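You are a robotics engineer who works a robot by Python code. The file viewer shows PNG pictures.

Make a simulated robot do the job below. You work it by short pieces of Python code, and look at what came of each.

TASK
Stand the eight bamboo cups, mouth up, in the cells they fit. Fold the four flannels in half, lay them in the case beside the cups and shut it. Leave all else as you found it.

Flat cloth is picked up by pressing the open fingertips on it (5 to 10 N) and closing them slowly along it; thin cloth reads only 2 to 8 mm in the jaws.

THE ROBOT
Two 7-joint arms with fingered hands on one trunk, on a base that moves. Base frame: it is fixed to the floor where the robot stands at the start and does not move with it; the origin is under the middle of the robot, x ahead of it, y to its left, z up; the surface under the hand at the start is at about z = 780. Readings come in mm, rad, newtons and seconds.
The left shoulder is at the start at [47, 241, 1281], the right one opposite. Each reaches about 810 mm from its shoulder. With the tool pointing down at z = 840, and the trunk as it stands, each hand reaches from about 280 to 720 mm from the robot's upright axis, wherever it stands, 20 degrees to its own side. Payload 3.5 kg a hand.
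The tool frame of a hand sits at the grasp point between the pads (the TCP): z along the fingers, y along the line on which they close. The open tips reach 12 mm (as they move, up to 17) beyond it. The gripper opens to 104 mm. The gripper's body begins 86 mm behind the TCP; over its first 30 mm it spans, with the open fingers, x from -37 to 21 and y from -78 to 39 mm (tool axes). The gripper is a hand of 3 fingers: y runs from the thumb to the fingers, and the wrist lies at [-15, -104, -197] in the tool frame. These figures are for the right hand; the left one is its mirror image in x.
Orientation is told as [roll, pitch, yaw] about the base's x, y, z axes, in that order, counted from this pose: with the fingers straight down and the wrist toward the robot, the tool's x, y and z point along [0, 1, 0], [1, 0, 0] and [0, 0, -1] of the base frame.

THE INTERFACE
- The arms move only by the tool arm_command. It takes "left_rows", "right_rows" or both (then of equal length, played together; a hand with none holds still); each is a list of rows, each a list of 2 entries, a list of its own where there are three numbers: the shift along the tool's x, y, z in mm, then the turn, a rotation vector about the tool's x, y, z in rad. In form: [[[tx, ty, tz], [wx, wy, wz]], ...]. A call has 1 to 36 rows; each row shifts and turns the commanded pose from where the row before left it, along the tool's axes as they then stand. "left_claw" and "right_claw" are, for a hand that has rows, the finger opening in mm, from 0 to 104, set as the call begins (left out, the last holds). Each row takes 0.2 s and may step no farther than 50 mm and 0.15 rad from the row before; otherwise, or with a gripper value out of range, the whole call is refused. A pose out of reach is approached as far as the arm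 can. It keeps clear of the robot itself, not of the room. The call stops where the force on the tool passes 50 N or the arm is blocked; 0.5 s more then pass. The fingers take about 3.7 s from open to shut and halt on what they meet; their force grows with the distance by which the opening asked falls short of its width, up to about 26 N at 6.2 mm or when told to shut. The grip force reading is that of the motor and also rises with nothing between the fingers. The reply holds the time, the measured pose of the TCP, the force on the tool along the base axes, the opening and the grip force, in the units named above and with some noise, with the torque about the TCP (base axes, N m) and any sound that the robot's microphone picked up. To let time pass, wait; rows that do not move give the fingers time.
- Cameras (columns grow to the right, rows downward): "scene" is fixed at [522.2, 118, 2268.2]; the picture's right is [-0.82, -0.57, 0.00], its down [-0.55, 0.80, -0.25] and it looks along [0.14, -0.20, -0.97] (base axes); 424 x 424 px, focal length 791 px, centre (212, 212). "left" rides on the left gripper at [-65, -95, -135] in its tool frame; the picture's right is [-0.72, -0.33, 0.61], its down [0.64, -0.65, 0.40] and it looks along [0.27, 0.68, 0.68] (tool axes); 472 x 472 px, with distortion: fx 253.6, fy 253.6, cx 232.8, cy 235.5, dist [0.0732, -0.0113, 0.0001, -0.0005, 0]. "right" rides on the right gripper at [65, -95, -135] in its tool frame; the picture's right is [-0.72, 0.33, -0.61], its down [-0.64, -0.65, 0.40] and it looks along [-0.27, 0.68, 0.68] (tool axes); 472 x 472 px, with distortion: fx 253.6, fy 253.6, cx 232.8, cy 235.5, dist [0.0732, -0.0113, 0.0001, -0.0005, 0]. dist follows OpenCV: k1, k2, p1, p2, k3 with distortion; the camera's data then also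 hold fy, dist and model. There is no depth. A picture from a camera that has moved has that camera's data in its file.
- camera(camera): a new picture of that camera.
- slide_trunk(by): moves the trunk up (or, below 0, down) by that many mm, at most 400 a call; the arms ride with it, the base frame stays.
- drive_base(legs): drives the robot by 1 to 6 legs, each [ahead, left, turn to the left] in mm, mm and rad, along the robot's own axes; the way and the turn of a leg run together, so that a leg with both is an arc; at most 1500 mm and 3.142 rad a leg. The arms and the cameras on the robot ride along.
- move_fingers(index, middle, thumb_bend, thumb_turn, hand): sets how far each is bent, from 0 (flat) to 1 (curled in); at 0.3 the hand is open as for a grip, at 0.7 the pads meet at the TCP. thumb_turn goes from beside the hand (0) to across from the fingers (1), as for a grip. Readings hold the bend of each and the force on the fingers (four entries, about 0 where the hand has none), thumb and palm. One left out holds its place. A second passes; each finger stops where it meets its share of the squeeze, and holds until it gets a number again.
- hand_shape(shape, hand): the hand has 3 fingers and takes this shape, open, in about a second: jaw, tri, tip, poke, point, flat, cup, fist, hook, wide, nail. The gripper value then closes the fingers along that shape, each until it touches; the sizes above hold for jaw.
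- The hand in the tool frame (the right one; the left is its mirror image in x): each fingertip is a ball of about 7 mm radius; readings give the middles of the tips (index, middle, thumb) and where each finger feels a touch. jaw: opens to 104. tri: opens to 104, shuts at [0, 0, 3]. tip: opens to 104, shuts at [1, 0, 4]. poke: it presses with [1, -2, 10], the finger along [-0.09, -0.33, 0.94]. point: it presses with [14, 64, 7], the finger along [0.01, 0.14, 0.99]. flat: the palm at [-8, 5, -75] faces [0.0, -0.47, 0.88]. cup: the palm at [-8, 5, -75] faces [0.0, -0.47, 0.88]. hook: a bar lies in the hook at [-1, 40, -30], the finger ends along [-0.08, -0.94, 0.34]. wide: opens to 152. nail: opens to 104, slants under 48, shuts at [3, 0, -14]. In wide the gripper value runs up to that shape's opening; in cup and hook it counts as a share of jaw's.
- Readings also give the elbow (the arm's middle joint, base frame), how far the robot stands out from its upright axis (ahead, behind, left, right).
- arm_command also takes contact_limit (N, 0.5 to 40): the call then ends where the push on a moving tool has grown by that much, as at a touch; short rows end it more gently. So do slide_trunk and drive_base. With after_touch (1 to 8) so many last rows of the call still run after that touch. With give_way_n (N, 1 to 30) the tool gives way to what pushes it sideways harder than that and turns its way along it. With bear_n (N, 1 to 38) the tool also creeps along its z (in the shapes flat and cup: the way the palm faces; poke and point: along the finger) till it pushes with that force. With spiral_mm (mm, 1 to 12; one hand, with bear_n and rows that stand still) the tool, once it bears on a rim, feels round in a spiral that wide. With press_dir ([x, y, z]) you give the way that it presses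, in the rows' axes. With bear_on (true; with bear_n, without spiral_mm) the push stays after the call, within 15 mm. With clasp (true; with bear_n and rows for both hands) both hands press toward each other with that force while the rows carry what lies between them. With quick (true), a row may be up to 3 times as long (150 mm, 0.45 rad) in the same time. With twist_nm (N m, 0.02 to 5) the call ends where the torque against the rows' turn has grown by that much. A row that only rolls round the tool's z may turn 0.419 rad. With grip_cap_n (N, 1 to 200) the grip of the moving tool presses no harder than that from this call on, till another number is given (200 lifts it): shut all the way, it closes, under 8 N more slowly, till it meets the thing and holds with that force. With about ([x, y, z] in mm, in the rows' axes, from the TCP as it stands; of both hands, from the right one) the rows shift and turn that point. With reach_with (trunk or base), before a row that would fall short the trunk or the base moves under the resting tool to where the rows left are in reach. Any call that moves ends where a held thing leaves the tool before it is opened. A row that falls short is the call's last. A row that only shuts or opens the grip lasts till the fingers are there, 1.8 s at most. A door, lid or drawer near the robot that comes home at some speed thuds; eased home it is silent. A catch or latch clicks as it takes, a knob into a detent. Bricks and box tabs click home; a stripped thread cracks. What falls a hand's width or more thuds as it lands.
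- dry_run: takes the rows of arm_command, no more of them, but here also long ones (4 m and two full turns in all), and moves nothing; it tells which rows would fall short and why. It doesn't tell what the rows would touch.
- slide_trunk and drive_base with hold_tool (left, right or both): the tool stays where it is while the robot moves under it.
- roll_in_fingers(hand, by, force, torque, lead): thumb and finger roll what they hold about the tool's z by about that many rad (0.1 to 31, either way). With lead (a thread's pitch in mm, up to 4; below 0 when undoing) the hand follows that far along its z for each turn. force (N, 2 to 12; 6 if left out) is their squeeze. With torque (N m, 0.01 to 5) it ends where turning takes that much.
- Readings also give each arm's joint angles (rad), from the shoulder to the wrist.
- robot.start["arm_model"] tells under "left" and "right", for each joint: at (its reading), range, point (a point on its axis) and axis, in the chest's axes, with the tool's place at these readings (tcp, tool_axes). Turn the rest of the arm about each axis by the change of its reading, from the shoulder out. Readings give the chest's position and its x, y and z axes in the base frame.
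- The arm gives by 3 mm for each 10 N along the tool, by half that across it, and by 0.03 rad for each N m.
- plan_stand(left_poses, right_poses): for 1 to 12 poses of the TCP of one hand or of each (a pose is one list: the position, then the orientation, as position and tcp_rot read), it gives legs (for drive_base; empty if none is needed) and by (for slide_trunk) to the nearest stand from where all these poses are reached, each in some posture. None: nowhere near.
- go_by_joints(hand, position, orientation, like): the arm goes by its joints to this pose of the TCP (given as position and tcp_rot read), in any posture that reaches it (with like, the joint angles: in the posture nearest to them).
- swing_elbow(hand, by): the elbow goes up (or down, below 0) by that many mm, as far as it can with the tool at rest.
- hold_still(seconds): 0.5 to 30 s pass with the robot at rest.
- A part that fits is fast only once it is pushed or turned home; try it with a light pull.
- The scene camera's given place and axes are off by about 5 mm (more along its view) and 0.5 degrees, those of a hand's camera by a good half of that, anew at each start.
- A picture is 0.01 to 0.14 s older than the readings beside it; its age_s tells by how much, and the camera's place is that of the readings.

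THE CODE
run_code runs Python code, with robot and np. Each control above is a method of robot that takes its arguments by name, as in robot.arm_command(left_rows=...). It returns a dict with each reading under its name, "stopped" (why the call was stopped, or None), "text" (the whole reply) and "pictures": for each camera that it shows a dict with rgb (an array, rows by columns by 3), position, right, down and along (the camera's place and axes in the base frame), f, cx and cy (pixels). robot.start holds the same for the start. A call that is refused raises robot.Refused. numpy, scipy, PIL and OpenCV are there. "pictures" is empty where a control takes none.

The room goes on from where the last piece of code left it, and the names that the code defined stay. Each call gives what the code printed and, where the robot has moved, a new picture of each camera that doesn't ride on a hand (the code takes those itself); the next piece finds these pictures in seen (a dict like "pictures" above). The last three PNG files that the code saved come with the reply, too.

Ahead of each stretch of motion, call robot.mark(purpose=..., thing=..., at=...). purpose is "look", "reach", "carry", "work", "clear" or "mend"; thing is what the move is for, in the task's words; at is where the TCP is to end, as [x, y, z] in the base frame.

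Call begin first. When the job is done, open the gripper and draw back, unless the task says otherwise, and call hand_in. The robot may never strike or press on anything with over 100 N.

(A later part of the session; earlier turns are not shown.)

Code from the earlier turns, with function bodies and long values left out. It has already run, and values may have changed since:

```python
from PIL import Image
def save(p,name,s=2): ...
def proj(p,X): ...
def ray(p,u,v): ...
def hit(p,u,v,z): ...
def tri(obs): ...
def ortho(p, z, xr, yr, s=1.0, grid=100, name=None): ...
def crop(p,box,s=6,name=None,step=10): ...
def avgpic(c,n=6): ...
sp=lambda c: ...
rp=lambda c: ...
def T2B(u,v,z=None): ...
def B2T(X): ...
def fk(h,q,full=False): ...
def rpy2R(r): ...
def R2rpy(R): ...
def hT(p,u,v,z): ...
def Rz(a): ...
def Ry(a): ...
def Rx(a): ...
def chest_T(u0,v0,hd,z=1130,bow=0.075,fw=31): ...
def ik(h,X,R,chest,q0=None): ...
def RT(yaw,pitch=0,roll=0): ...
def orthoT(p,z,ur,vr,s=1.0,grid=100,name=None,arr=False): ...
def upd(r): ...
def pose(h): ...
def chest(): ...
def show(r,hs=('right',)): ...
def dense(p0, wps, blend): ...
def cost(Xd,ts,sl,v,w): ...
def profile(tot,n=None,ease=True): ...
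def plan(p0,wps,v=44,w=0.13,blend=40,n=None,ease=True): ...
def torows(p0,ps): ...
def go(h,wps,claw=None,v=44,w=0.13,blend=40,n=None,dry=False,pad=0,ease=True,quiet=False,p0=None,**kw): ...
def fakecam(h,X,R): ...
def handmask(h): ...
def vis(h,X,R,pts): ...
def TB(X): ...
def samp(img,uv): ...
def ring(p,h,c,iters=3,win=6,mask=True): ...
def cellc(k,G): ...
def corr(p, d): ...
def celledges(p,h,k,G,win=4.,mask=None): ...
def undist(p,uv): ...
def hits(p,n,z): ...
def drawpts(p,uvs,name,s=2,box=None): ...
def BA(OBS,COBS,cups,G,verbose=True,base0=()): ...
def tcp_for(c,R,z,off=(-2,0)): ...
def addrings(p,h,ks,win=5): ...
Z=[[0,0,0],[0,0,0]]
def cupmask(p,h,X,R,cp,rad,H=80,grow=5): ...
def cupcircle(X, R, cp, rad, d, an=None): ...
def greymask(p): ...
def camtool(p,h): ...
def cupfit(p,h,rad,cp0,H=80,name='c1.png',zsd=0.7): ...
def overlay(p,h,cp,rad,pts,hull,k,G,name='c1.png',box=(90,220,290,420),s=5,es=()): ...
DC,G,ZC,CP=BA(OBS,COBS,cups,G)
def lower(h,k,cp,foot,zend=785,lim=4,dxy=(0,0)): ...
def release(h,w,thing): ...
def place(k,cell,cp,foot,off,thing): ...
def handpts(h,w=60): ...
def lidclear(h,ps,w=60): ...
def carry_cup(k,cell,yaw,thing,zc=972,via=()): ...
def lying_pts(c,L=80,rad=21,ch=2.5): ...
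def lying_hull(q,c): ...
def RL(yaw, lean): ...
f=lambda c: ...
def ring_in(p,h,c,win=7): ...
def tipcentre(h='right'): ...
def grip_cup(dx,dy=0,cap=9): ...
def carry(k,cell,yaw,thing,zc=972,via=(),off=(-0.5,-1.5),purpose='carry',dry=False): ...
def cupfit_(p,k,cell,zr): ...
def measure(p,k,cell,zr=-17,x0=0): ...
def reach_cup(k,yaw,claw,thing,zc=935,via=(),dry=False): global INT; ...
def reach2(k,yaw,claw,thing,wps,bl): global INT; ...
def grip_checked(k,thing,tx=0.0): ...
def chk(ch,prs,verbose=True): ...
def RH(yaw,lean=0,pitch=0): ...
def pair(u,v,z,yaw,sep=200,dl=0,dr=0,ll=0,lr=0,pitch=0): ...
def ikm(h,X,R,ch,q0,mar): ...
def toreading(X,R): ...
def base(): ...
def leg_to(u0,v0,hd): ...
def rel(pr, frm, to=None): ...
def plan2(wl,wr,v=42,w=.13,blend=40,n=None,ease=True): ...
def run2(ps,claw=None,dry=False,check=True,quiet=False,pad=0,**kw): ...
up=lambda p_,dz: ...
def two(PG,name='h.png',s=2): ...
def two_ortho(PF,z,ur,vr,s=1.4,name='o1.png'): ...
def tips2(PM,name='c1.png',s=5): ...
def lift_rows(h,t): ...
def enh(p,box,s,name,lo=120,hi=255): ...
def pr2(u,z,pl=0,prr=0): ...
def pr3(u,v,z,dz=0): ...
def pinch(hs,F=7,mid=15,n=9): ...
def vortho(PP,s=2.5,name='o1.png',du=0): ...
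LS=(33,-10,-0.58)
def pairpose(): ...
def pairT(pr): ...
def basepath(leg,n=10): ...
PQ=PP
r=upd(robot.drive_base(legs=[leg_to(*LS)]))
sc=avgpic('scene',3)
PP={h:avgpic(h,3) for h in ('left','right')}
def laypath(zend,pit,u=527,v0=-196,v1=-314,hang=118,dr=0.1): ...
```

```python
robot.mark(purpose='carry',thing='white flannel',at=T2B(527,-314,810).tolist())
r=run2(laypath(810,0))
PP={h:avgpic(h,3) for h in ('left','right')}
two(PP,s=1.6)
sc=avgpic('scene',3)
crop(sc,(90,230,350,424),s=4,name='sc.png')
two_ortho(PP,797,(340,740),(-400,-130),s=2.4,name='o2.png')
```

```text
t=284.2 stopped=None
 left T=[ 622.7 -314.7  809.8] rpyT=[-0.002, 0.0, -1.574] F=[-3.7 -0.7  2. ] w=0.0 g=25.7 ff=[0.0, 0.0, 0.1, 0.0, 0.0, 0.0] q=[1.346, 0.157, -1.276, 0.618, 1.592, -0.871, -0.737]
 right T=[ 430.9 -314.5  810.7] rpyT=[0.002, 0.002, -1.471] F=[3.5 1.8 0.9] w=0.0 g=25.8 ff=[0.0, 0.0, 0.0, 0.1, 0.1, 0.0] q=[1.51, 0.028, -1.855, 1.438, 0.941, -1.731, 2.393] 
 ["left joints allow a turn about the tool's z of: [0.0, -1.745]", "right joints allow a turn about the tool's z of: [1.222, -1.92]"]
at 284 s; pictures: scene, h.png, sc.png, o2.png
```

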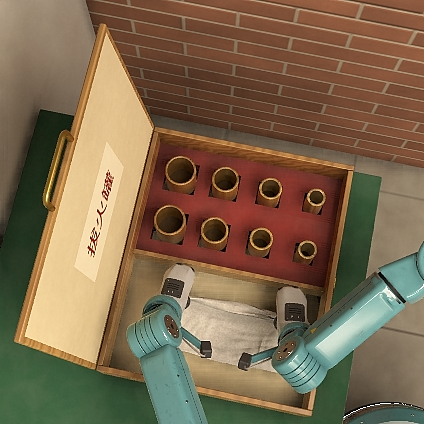

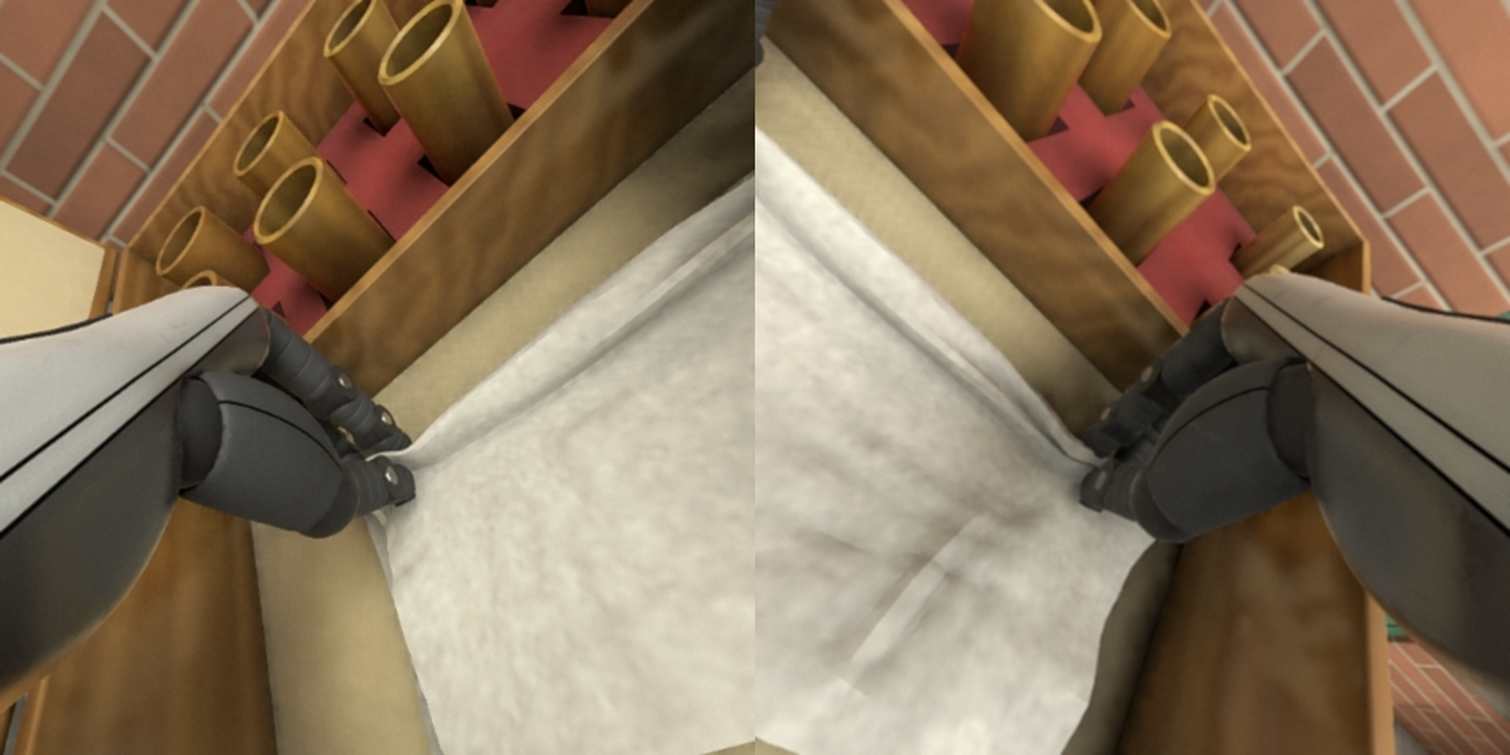

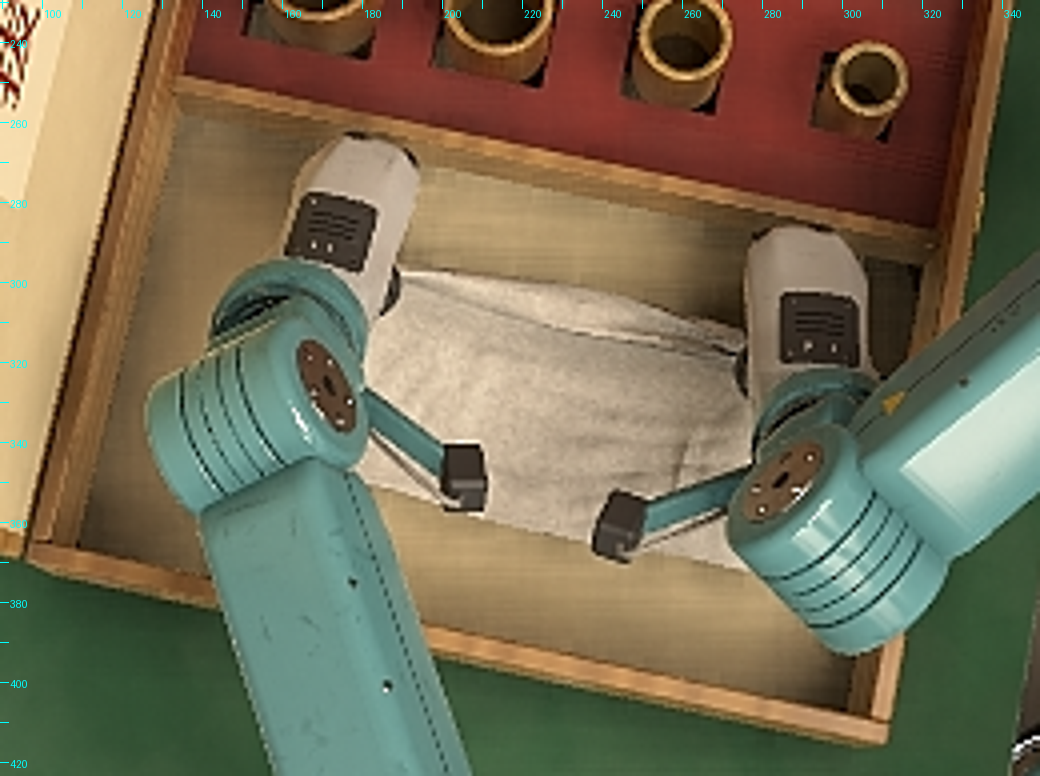

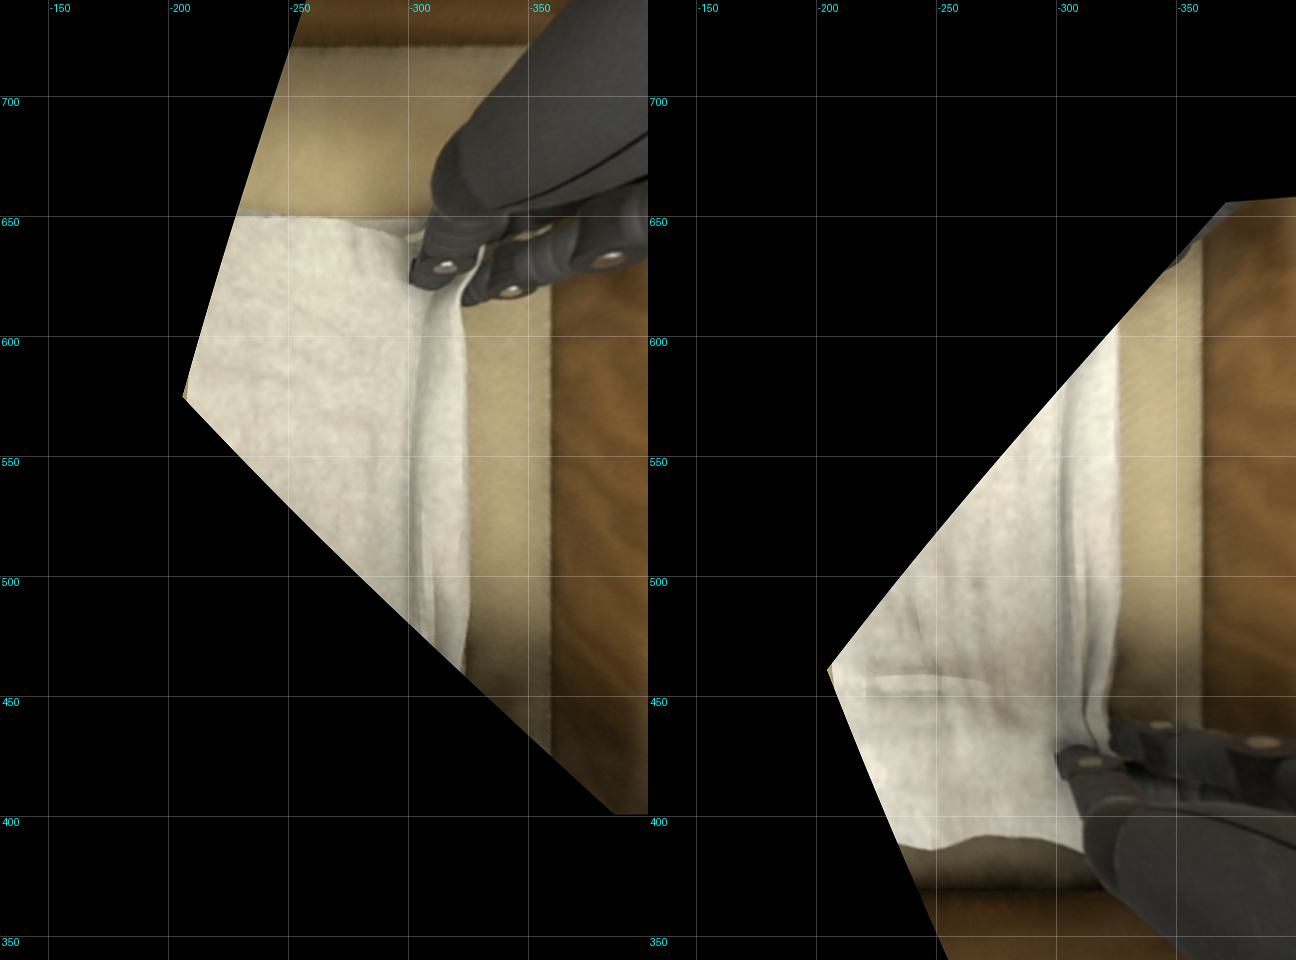

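```python
robot.mark(purpose='clear',thing='white flannel',at=T2B(527,-225,950).tolist())
r=upd(robot.arm_command(left_rows=[Z]*4,right_rows=[Z]*4,left_claw=30,right_claw=30)); show(r,('left','right'))
W=[pair(527,v,z,-np.pi/2,sep=195,dr=0.1) for v,z in ((-314,860),(-235,955))]
ps=plan2([w['left'] for w in W],[w['right'] for w in W],v=36,blend=25)
r=run2(ps)
PP={h:avgpic(h,3) for h in ('left','right')}
two(PP,s=1.6)
sc=avgpic('scene',3)
crop(sc,(90,230,350,424),s=4,name='sc.png')
two_ortho(PP,797,(340,740),(-400,-130),s=2.4,name='o2.png')
```

```text
t=287.1 stopped=None
 left T=[ 623.9 -314.3  810. ] rpyT=[0.0, 0.0, -1.574] F=[0.  0.2 0.3] w=31.9 g=0.1 ff=[0.0, 0.0, 0.0, 0.1, 0.0, 0.0] q=[1.347, 0.159, -1.276, 0.618, 1.592, -0.871, -0.738]
 right T=[ 429.6 -314.6  810.4] rpyT=[-0.002, 0.002, -1.471] F=[ 0.2  0.1 -0.5] w=28.1 g=0.0 ff=[0.1, 0.0, 0.1, 0.1, 0.1, 0.1] q=[1.51, 0.03, -1.855, 1.443, 0.942, -1.733, 2.395] 
 ['left_mean force: [-1.06, 1.47, 0.37]', 'right_mean force: [-0.15, 2.16, -0.78]', "left joints allow a turn about the tool's z of: [0.0, -1.745]", "right joints allow a turn about the tool's z of: [1.222, -1.92]"]
t=288.9 stopped=None
 left T=[ 624.2 -235.2  954.9] rpyT=[-0.0, -0.002, -1.574] F=[ 0.7 -0.4 -0.7] w=32.5 g=0.0 ff=[0.0, 0.1, 0.0, 0.1, 0.0, 0.0] q=[1.532, 0.588, -1.3, 1.29, 1.59, -1.07, -0.367]
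 right T=[ 428.6 -234.9  954.7] rpyT=[0.0, 0.0, -1.471] F=[ 0.   0.2 -0.6] w=28.1 g=0.0 ff=[0.0, 0.1, 0.0, 0.1, 0.0, 0.0] q=[1.773, -0.124, -1.677, 1.534, 1.239, -1.986, 2.478] 
 ["left joints allow a turn about the tool's z of: [0.698, -2.094]", "right joints allow a turn about the tool's z of: [0.873, -4.887]"]
at 289 s; pictures: scene, h.png, sc.png, o2.png
```

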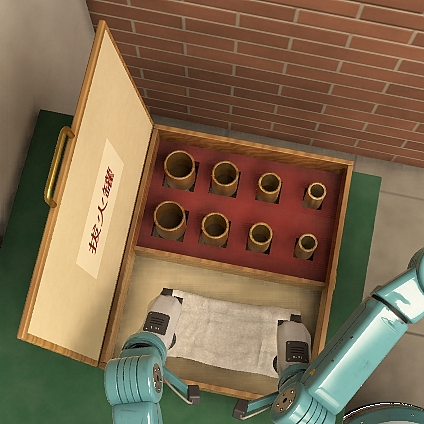

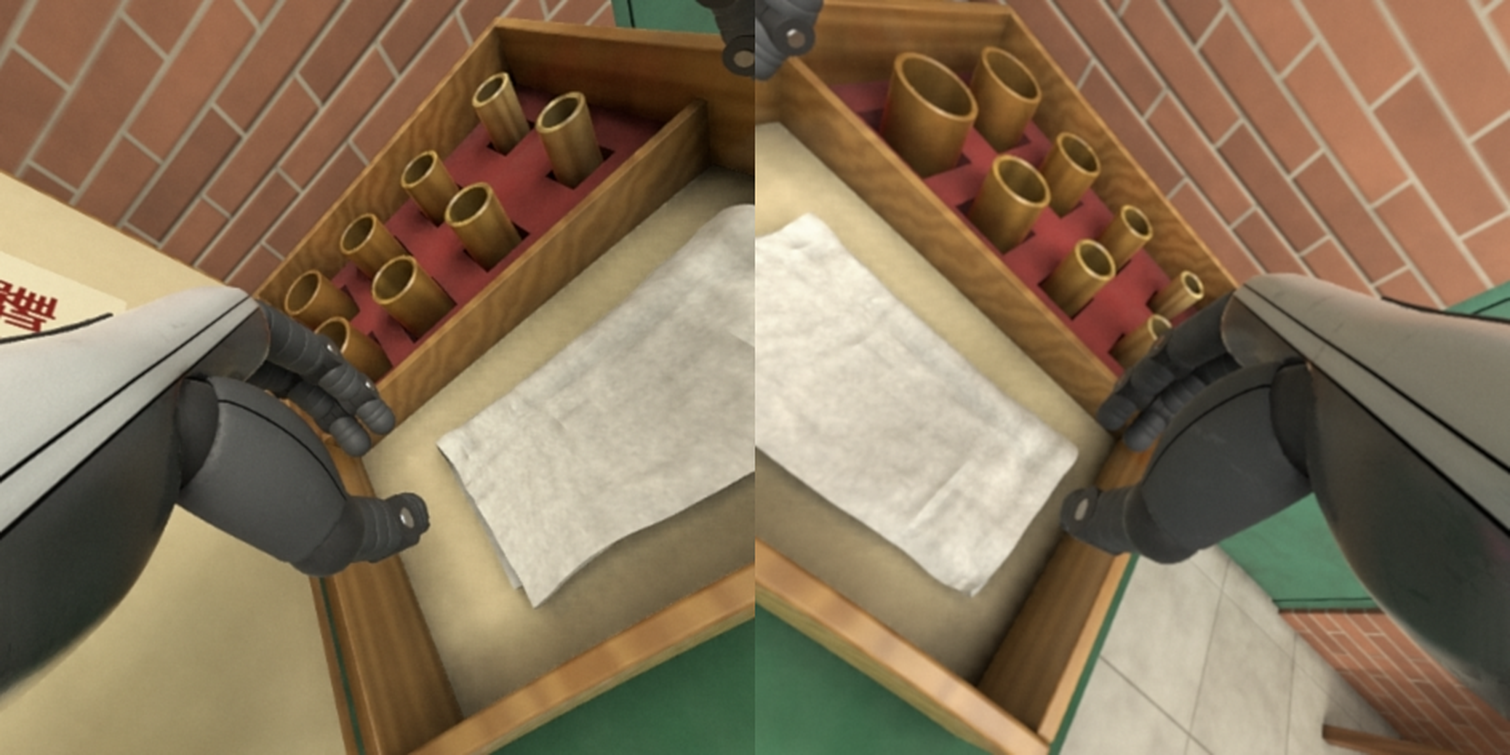

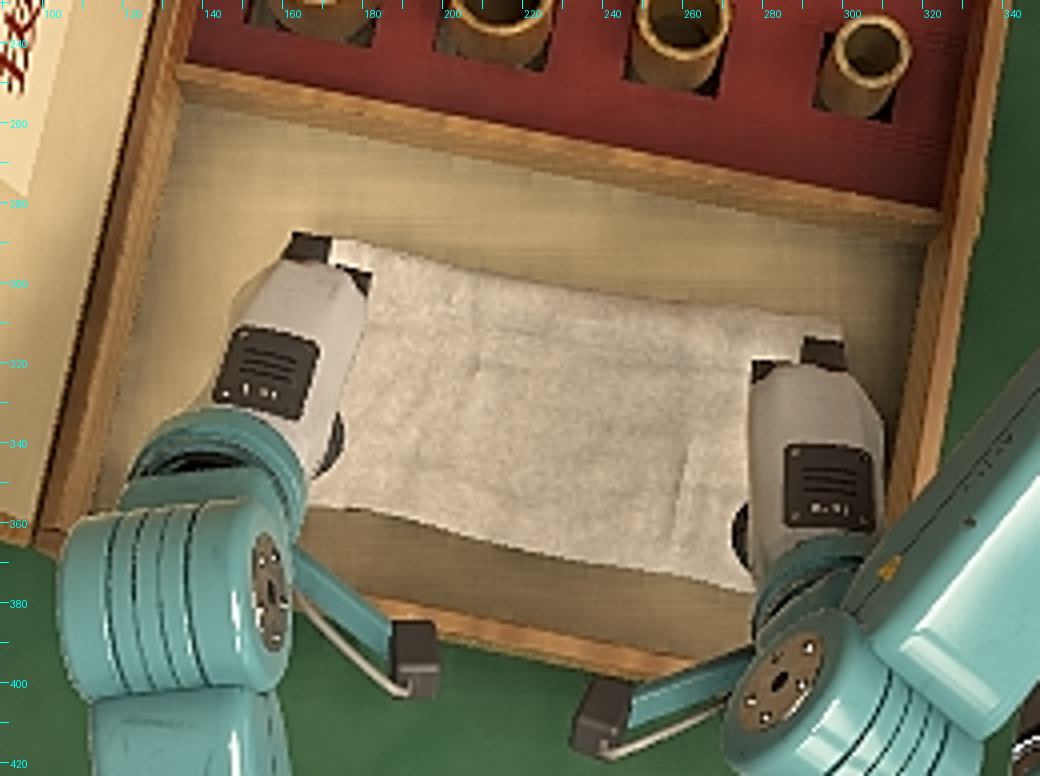

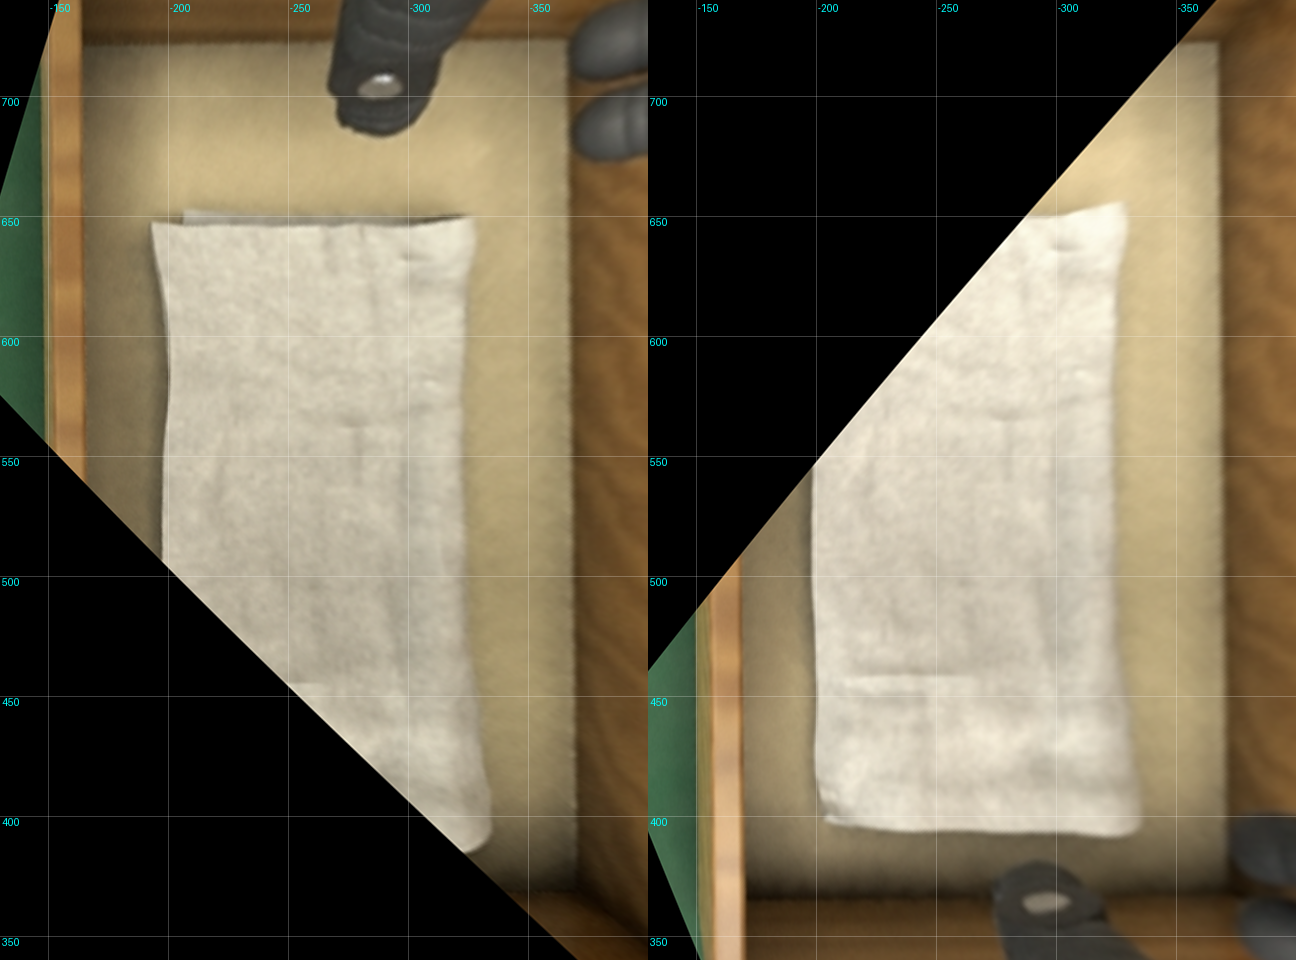

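```python
PP={h:avgpic(h,8) for h in ('left','right')}
I=crop(PP['right'],(60,240,230,390),s=7); I.save('c1.png')
a=np.array(orthoT(corr(PP['right'],DC['right']),797,(370,520),(-350,-180),s=6,grid=0)).astype(float)
g=a.mean(2); g=np.clip((g-150)/(245-150),0,1)*255
Image.fromarray(g.astype(np.uint8)).save('c2.png')
```

```text
at 289 s; pictures: c1.png, c2.png
```

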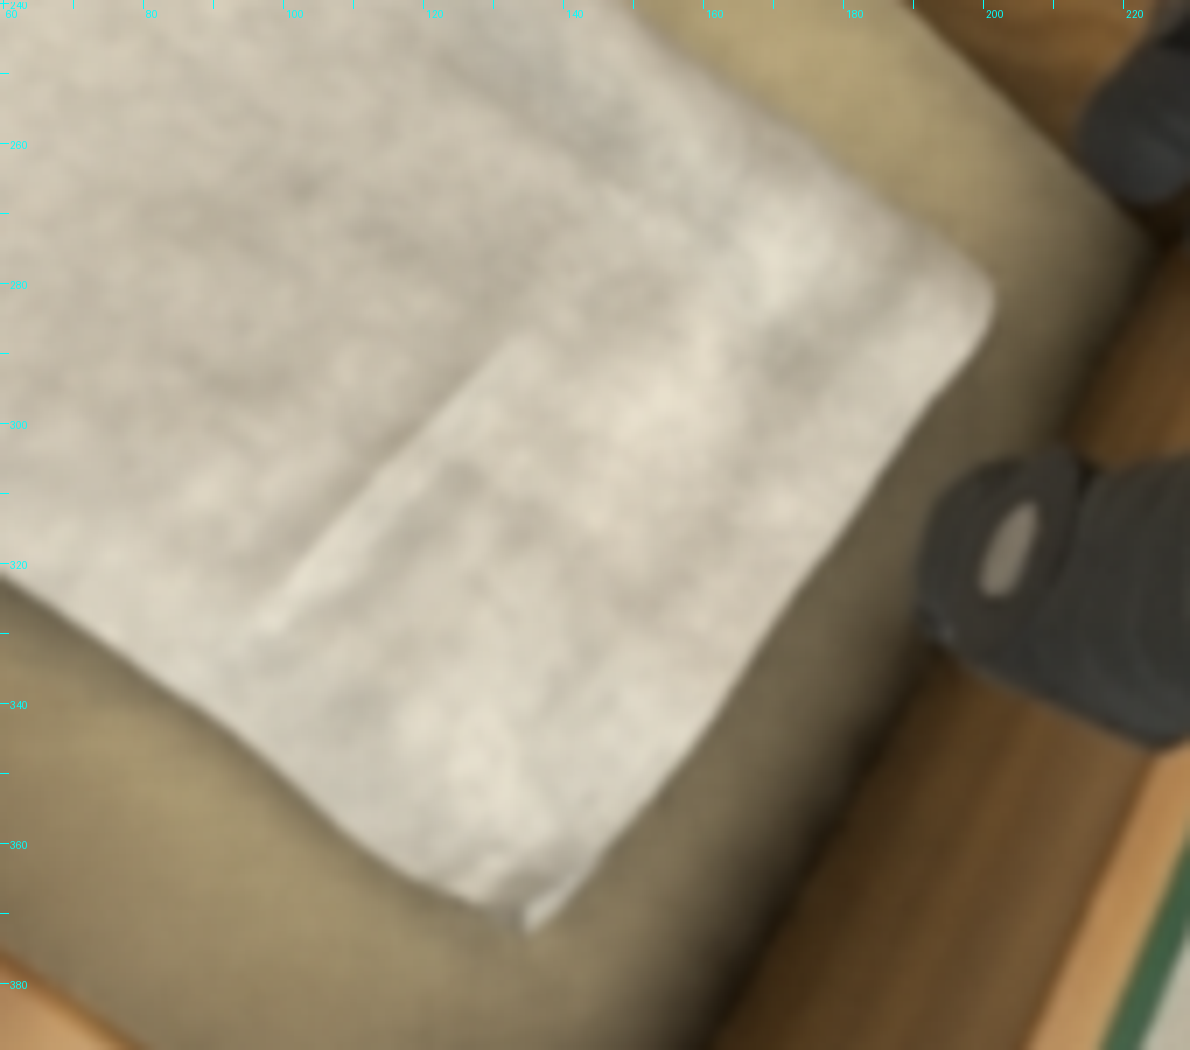

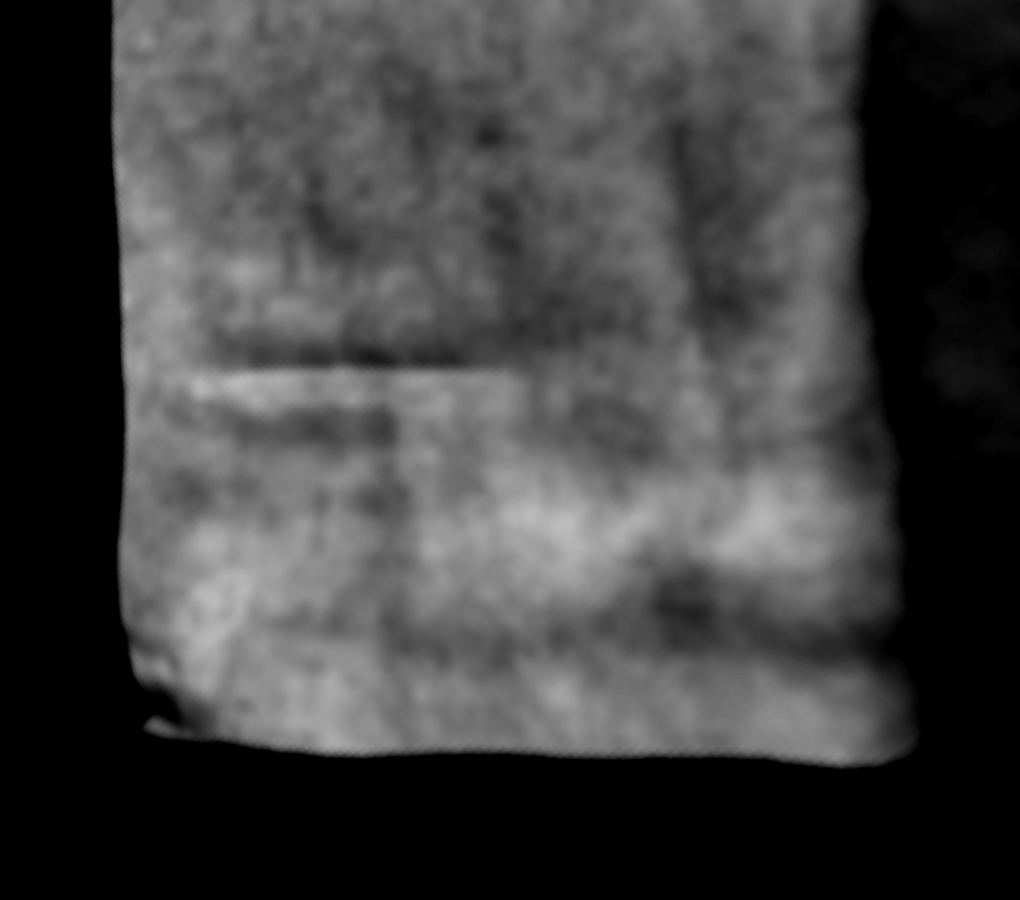

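```python
def enh2(p,box,s,name,lo,hi):
    a=np.clip((p['rgb'].astype(float)-lo)/(hi-lo),0,1)*255; return crop(a.astype(np.uint8),box,s,name)
enh2(PQ['right'],(90,260,260,380),7,'c1.png',110,250)
enh2(PQ['left'],(220,200,472,380),5,'c2.png',110,250)
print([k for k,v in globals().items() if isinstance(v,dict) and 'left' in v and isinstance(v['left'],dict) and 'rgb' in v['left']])
```

```text
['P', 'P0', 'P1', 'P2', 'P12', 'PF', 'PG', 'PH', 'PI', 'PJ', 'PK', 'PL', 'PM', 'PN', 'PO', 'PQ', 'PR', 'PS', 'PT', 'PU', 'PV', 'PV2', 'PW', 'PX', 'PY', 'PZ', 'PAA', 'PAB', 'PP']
at 289 s; pictures: c1.png, c2.png
```

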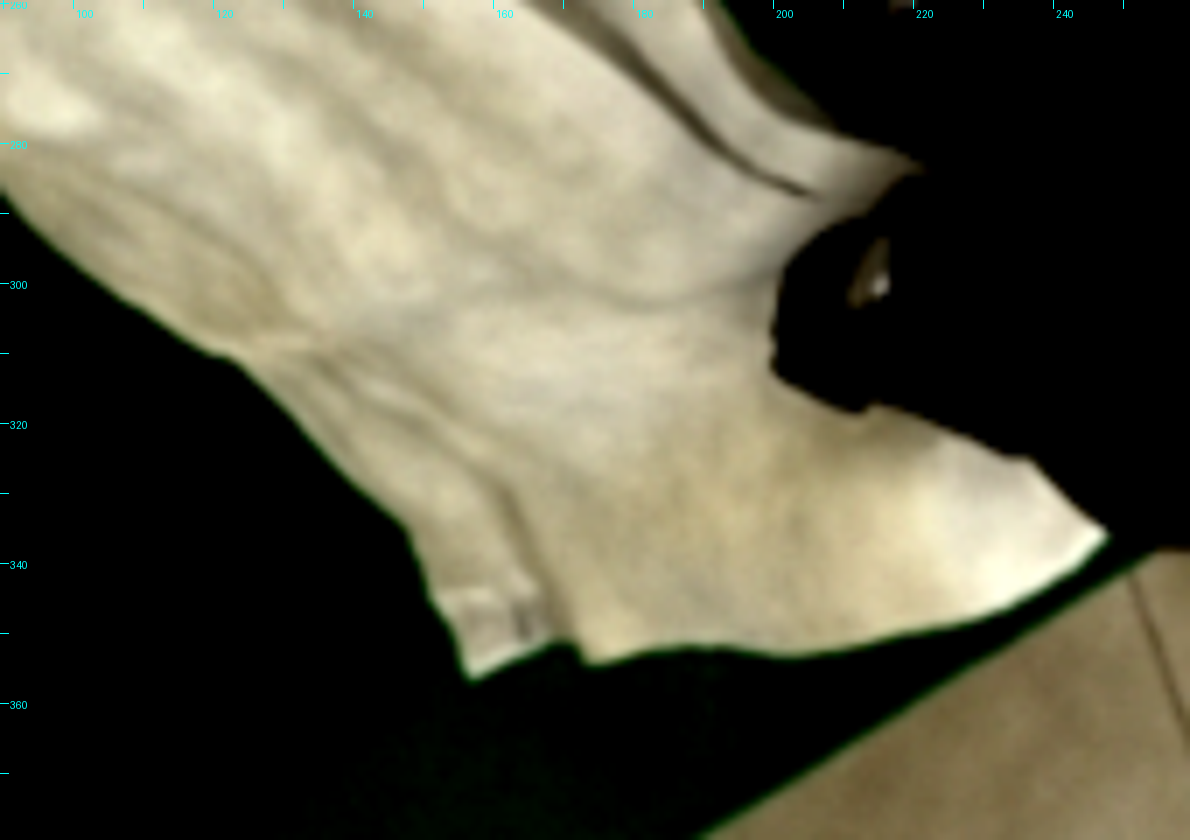

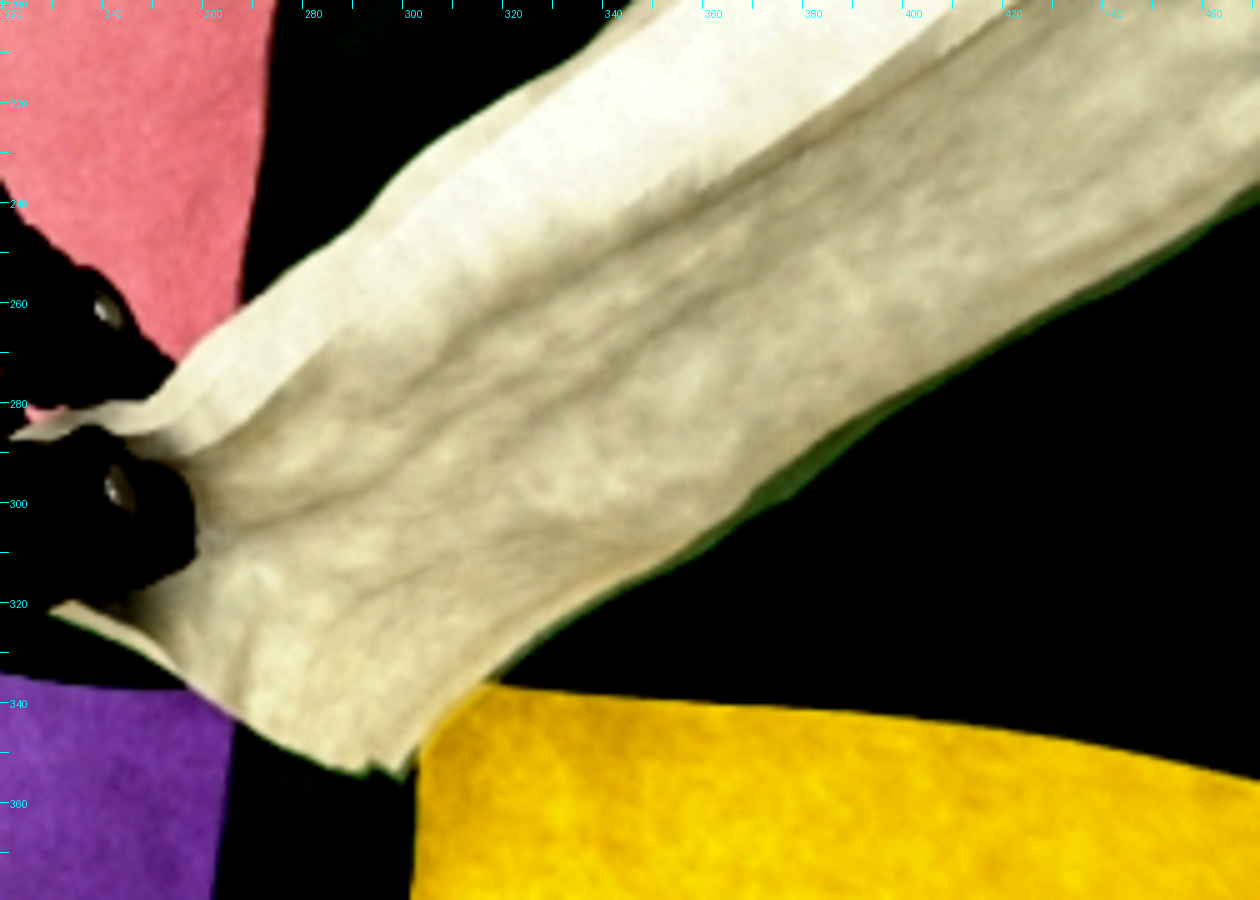

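```python
ims=[]
for k in ('PX','PY','PZ','PAA','PAB'):
    Pk=globals()[k]
    print(k,B2T(Pk['left']['position']),B2T(Pk['right']['position']))
    ims.append(np.hstack([Pk['left']['rgb'],Pk['right']['rgb']]))
Image.fromarray(np.vstack(ims[:3])).save('c1.png'); Image.fromarray(np.vstack(ims[3:])).resize((1416,1416),Image.LANCZOS).save('c2.png')
```

```text
PX [ 286.7  444.5 1065.4] [247.7 296.7 897.1]
PY [466.3 337.9 929.8] [341.4 289.5 923.9]
PZ [363.7 347.  968.8] [341.3 289.5 923.9]
PAA [366.1 350.7 927.7] [341.  289.1 924. ]
PAB [ 371.1  345.8 1075.8] [ 371.5  286.6 1080.8]
at 289 s; pictures: c1.png, c2.png
```

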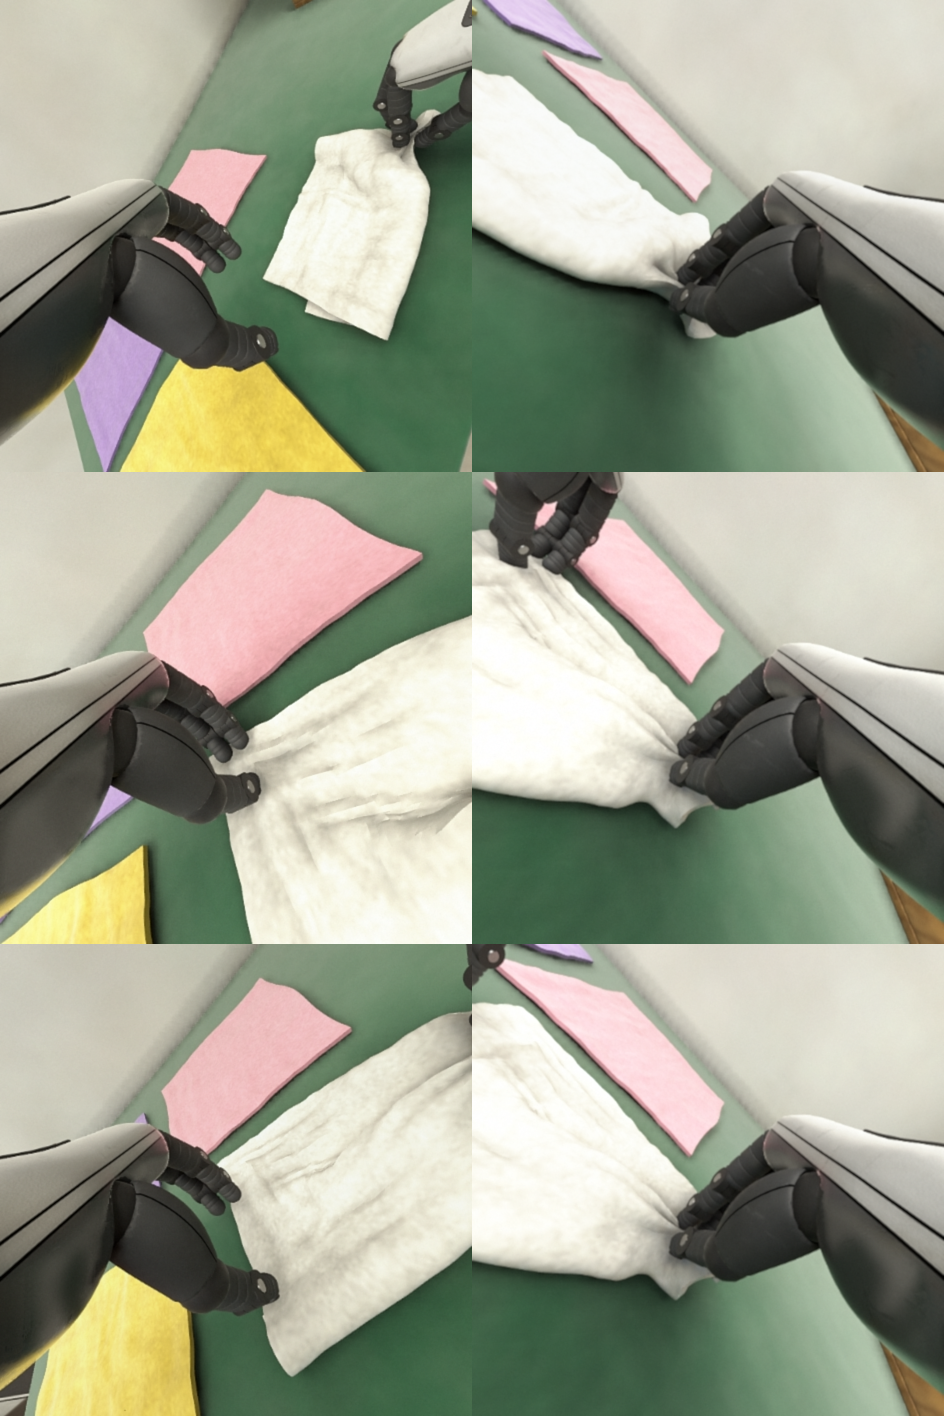

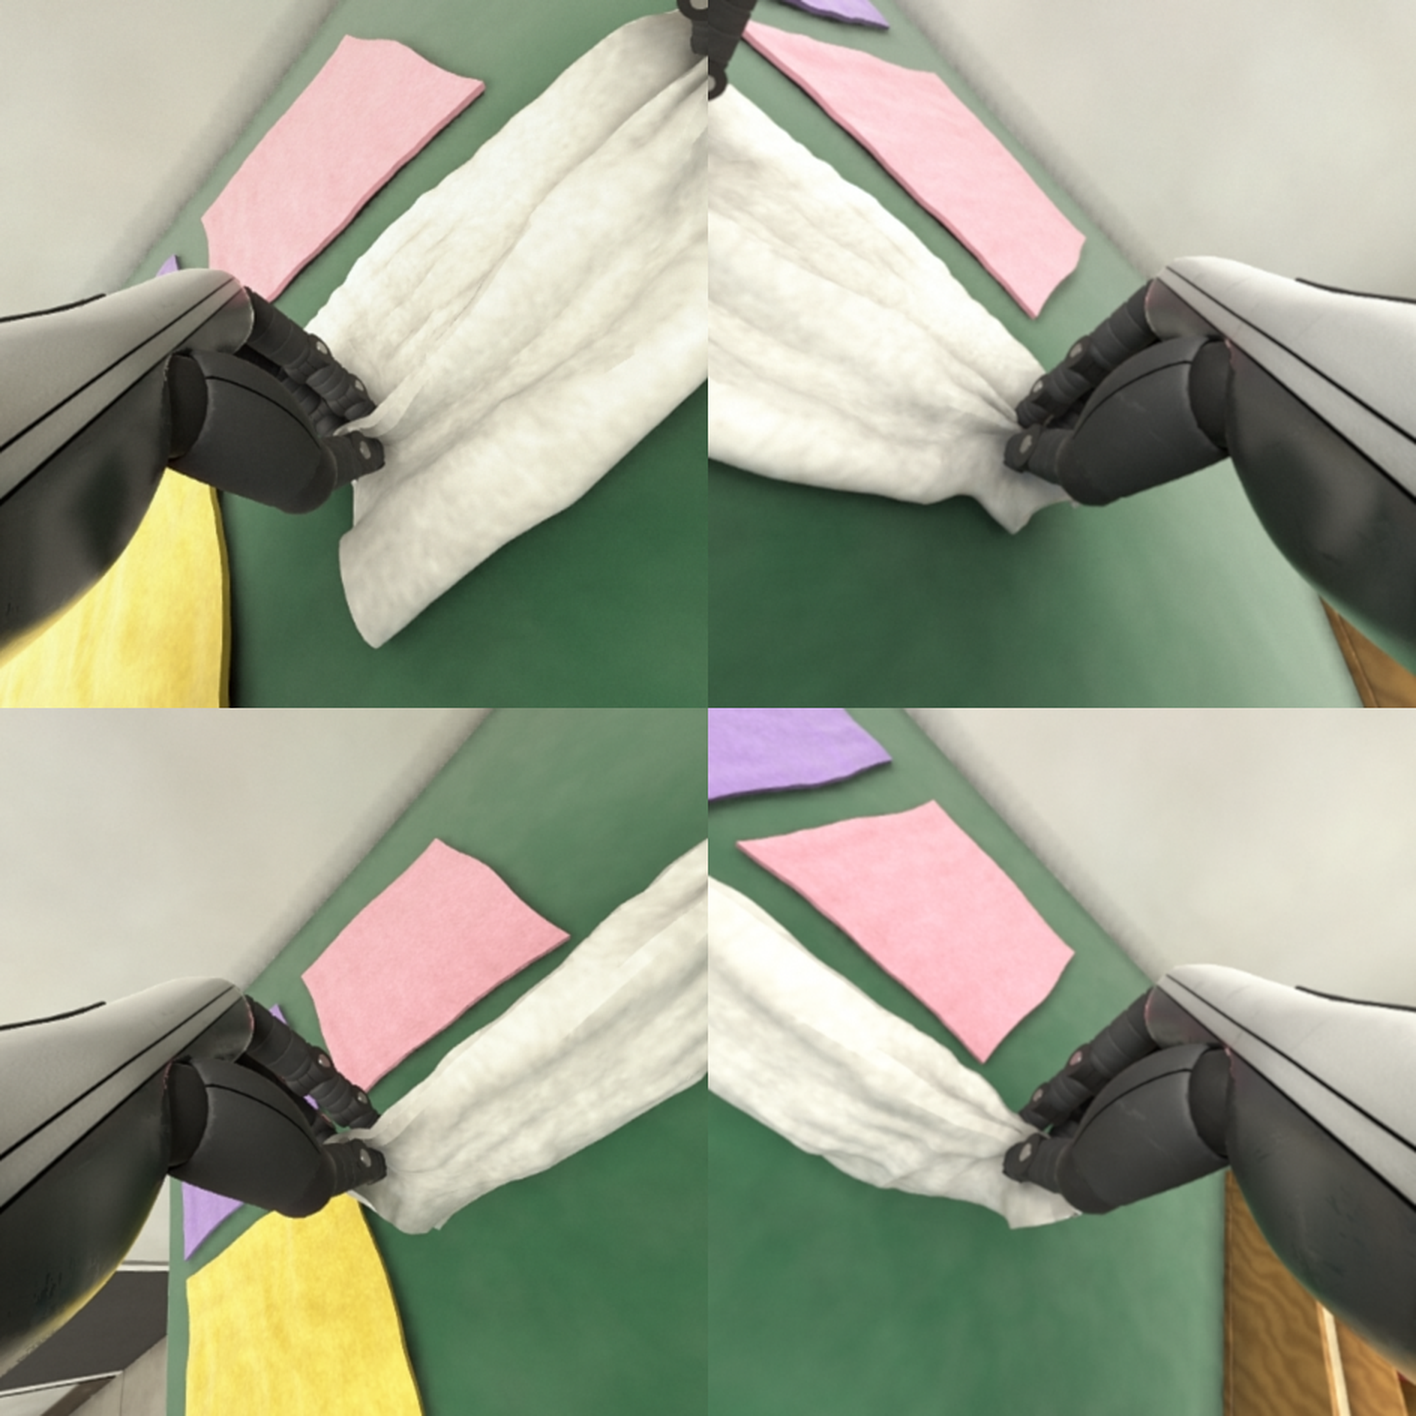

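```python
PW1=PP
robot.mark(purpose='reach',thing='pink flannel',at=T2B(737,353,801).tolist())
r=upd(robot.drive_base(legs=[leg_to(20,45,-0.51)])); show(r,('left','right')); print(base())
PP={h:avgpic(h,8) for h in ('left','right')}; PW2=PP
two(PP,s=1.6)
two_ortho(PP,795,(340,740),(-400,-130),s=2.4,name='o2.png')
```

```text
t=290.1 stopped=None
 left T=[ 630.9 -132.7  955.2] rpyT=[0.0, -0.002, -1.489] F=[ 0.6  0.7 -0.2] w=32.5 g=0.0 ff=[0.1, 0.0, 0.1, 0.0, 0.1, 0.0] q=[1.534, 0.59, -1.3, 1.29, 1.585, -1.066, -0.358]
 right T=[ 435.  -147.8  954.7] rpyT=[0.0, 0.0, -1.395] F=[ 0.   0.1 -0.3] w=28.1 g=0.1 ff=[0.1, 0.0, 0.1, 0.1, 0.0, 0.0] q=[1.772, -0.124, -1.677, 1.534, 1.237, -1.986, 2.477]
(np.float64(22.586364846285665), np.float64(43.65851718772033), -0.508)
at 290 s; pictures: scene, h.png, o2.png
```

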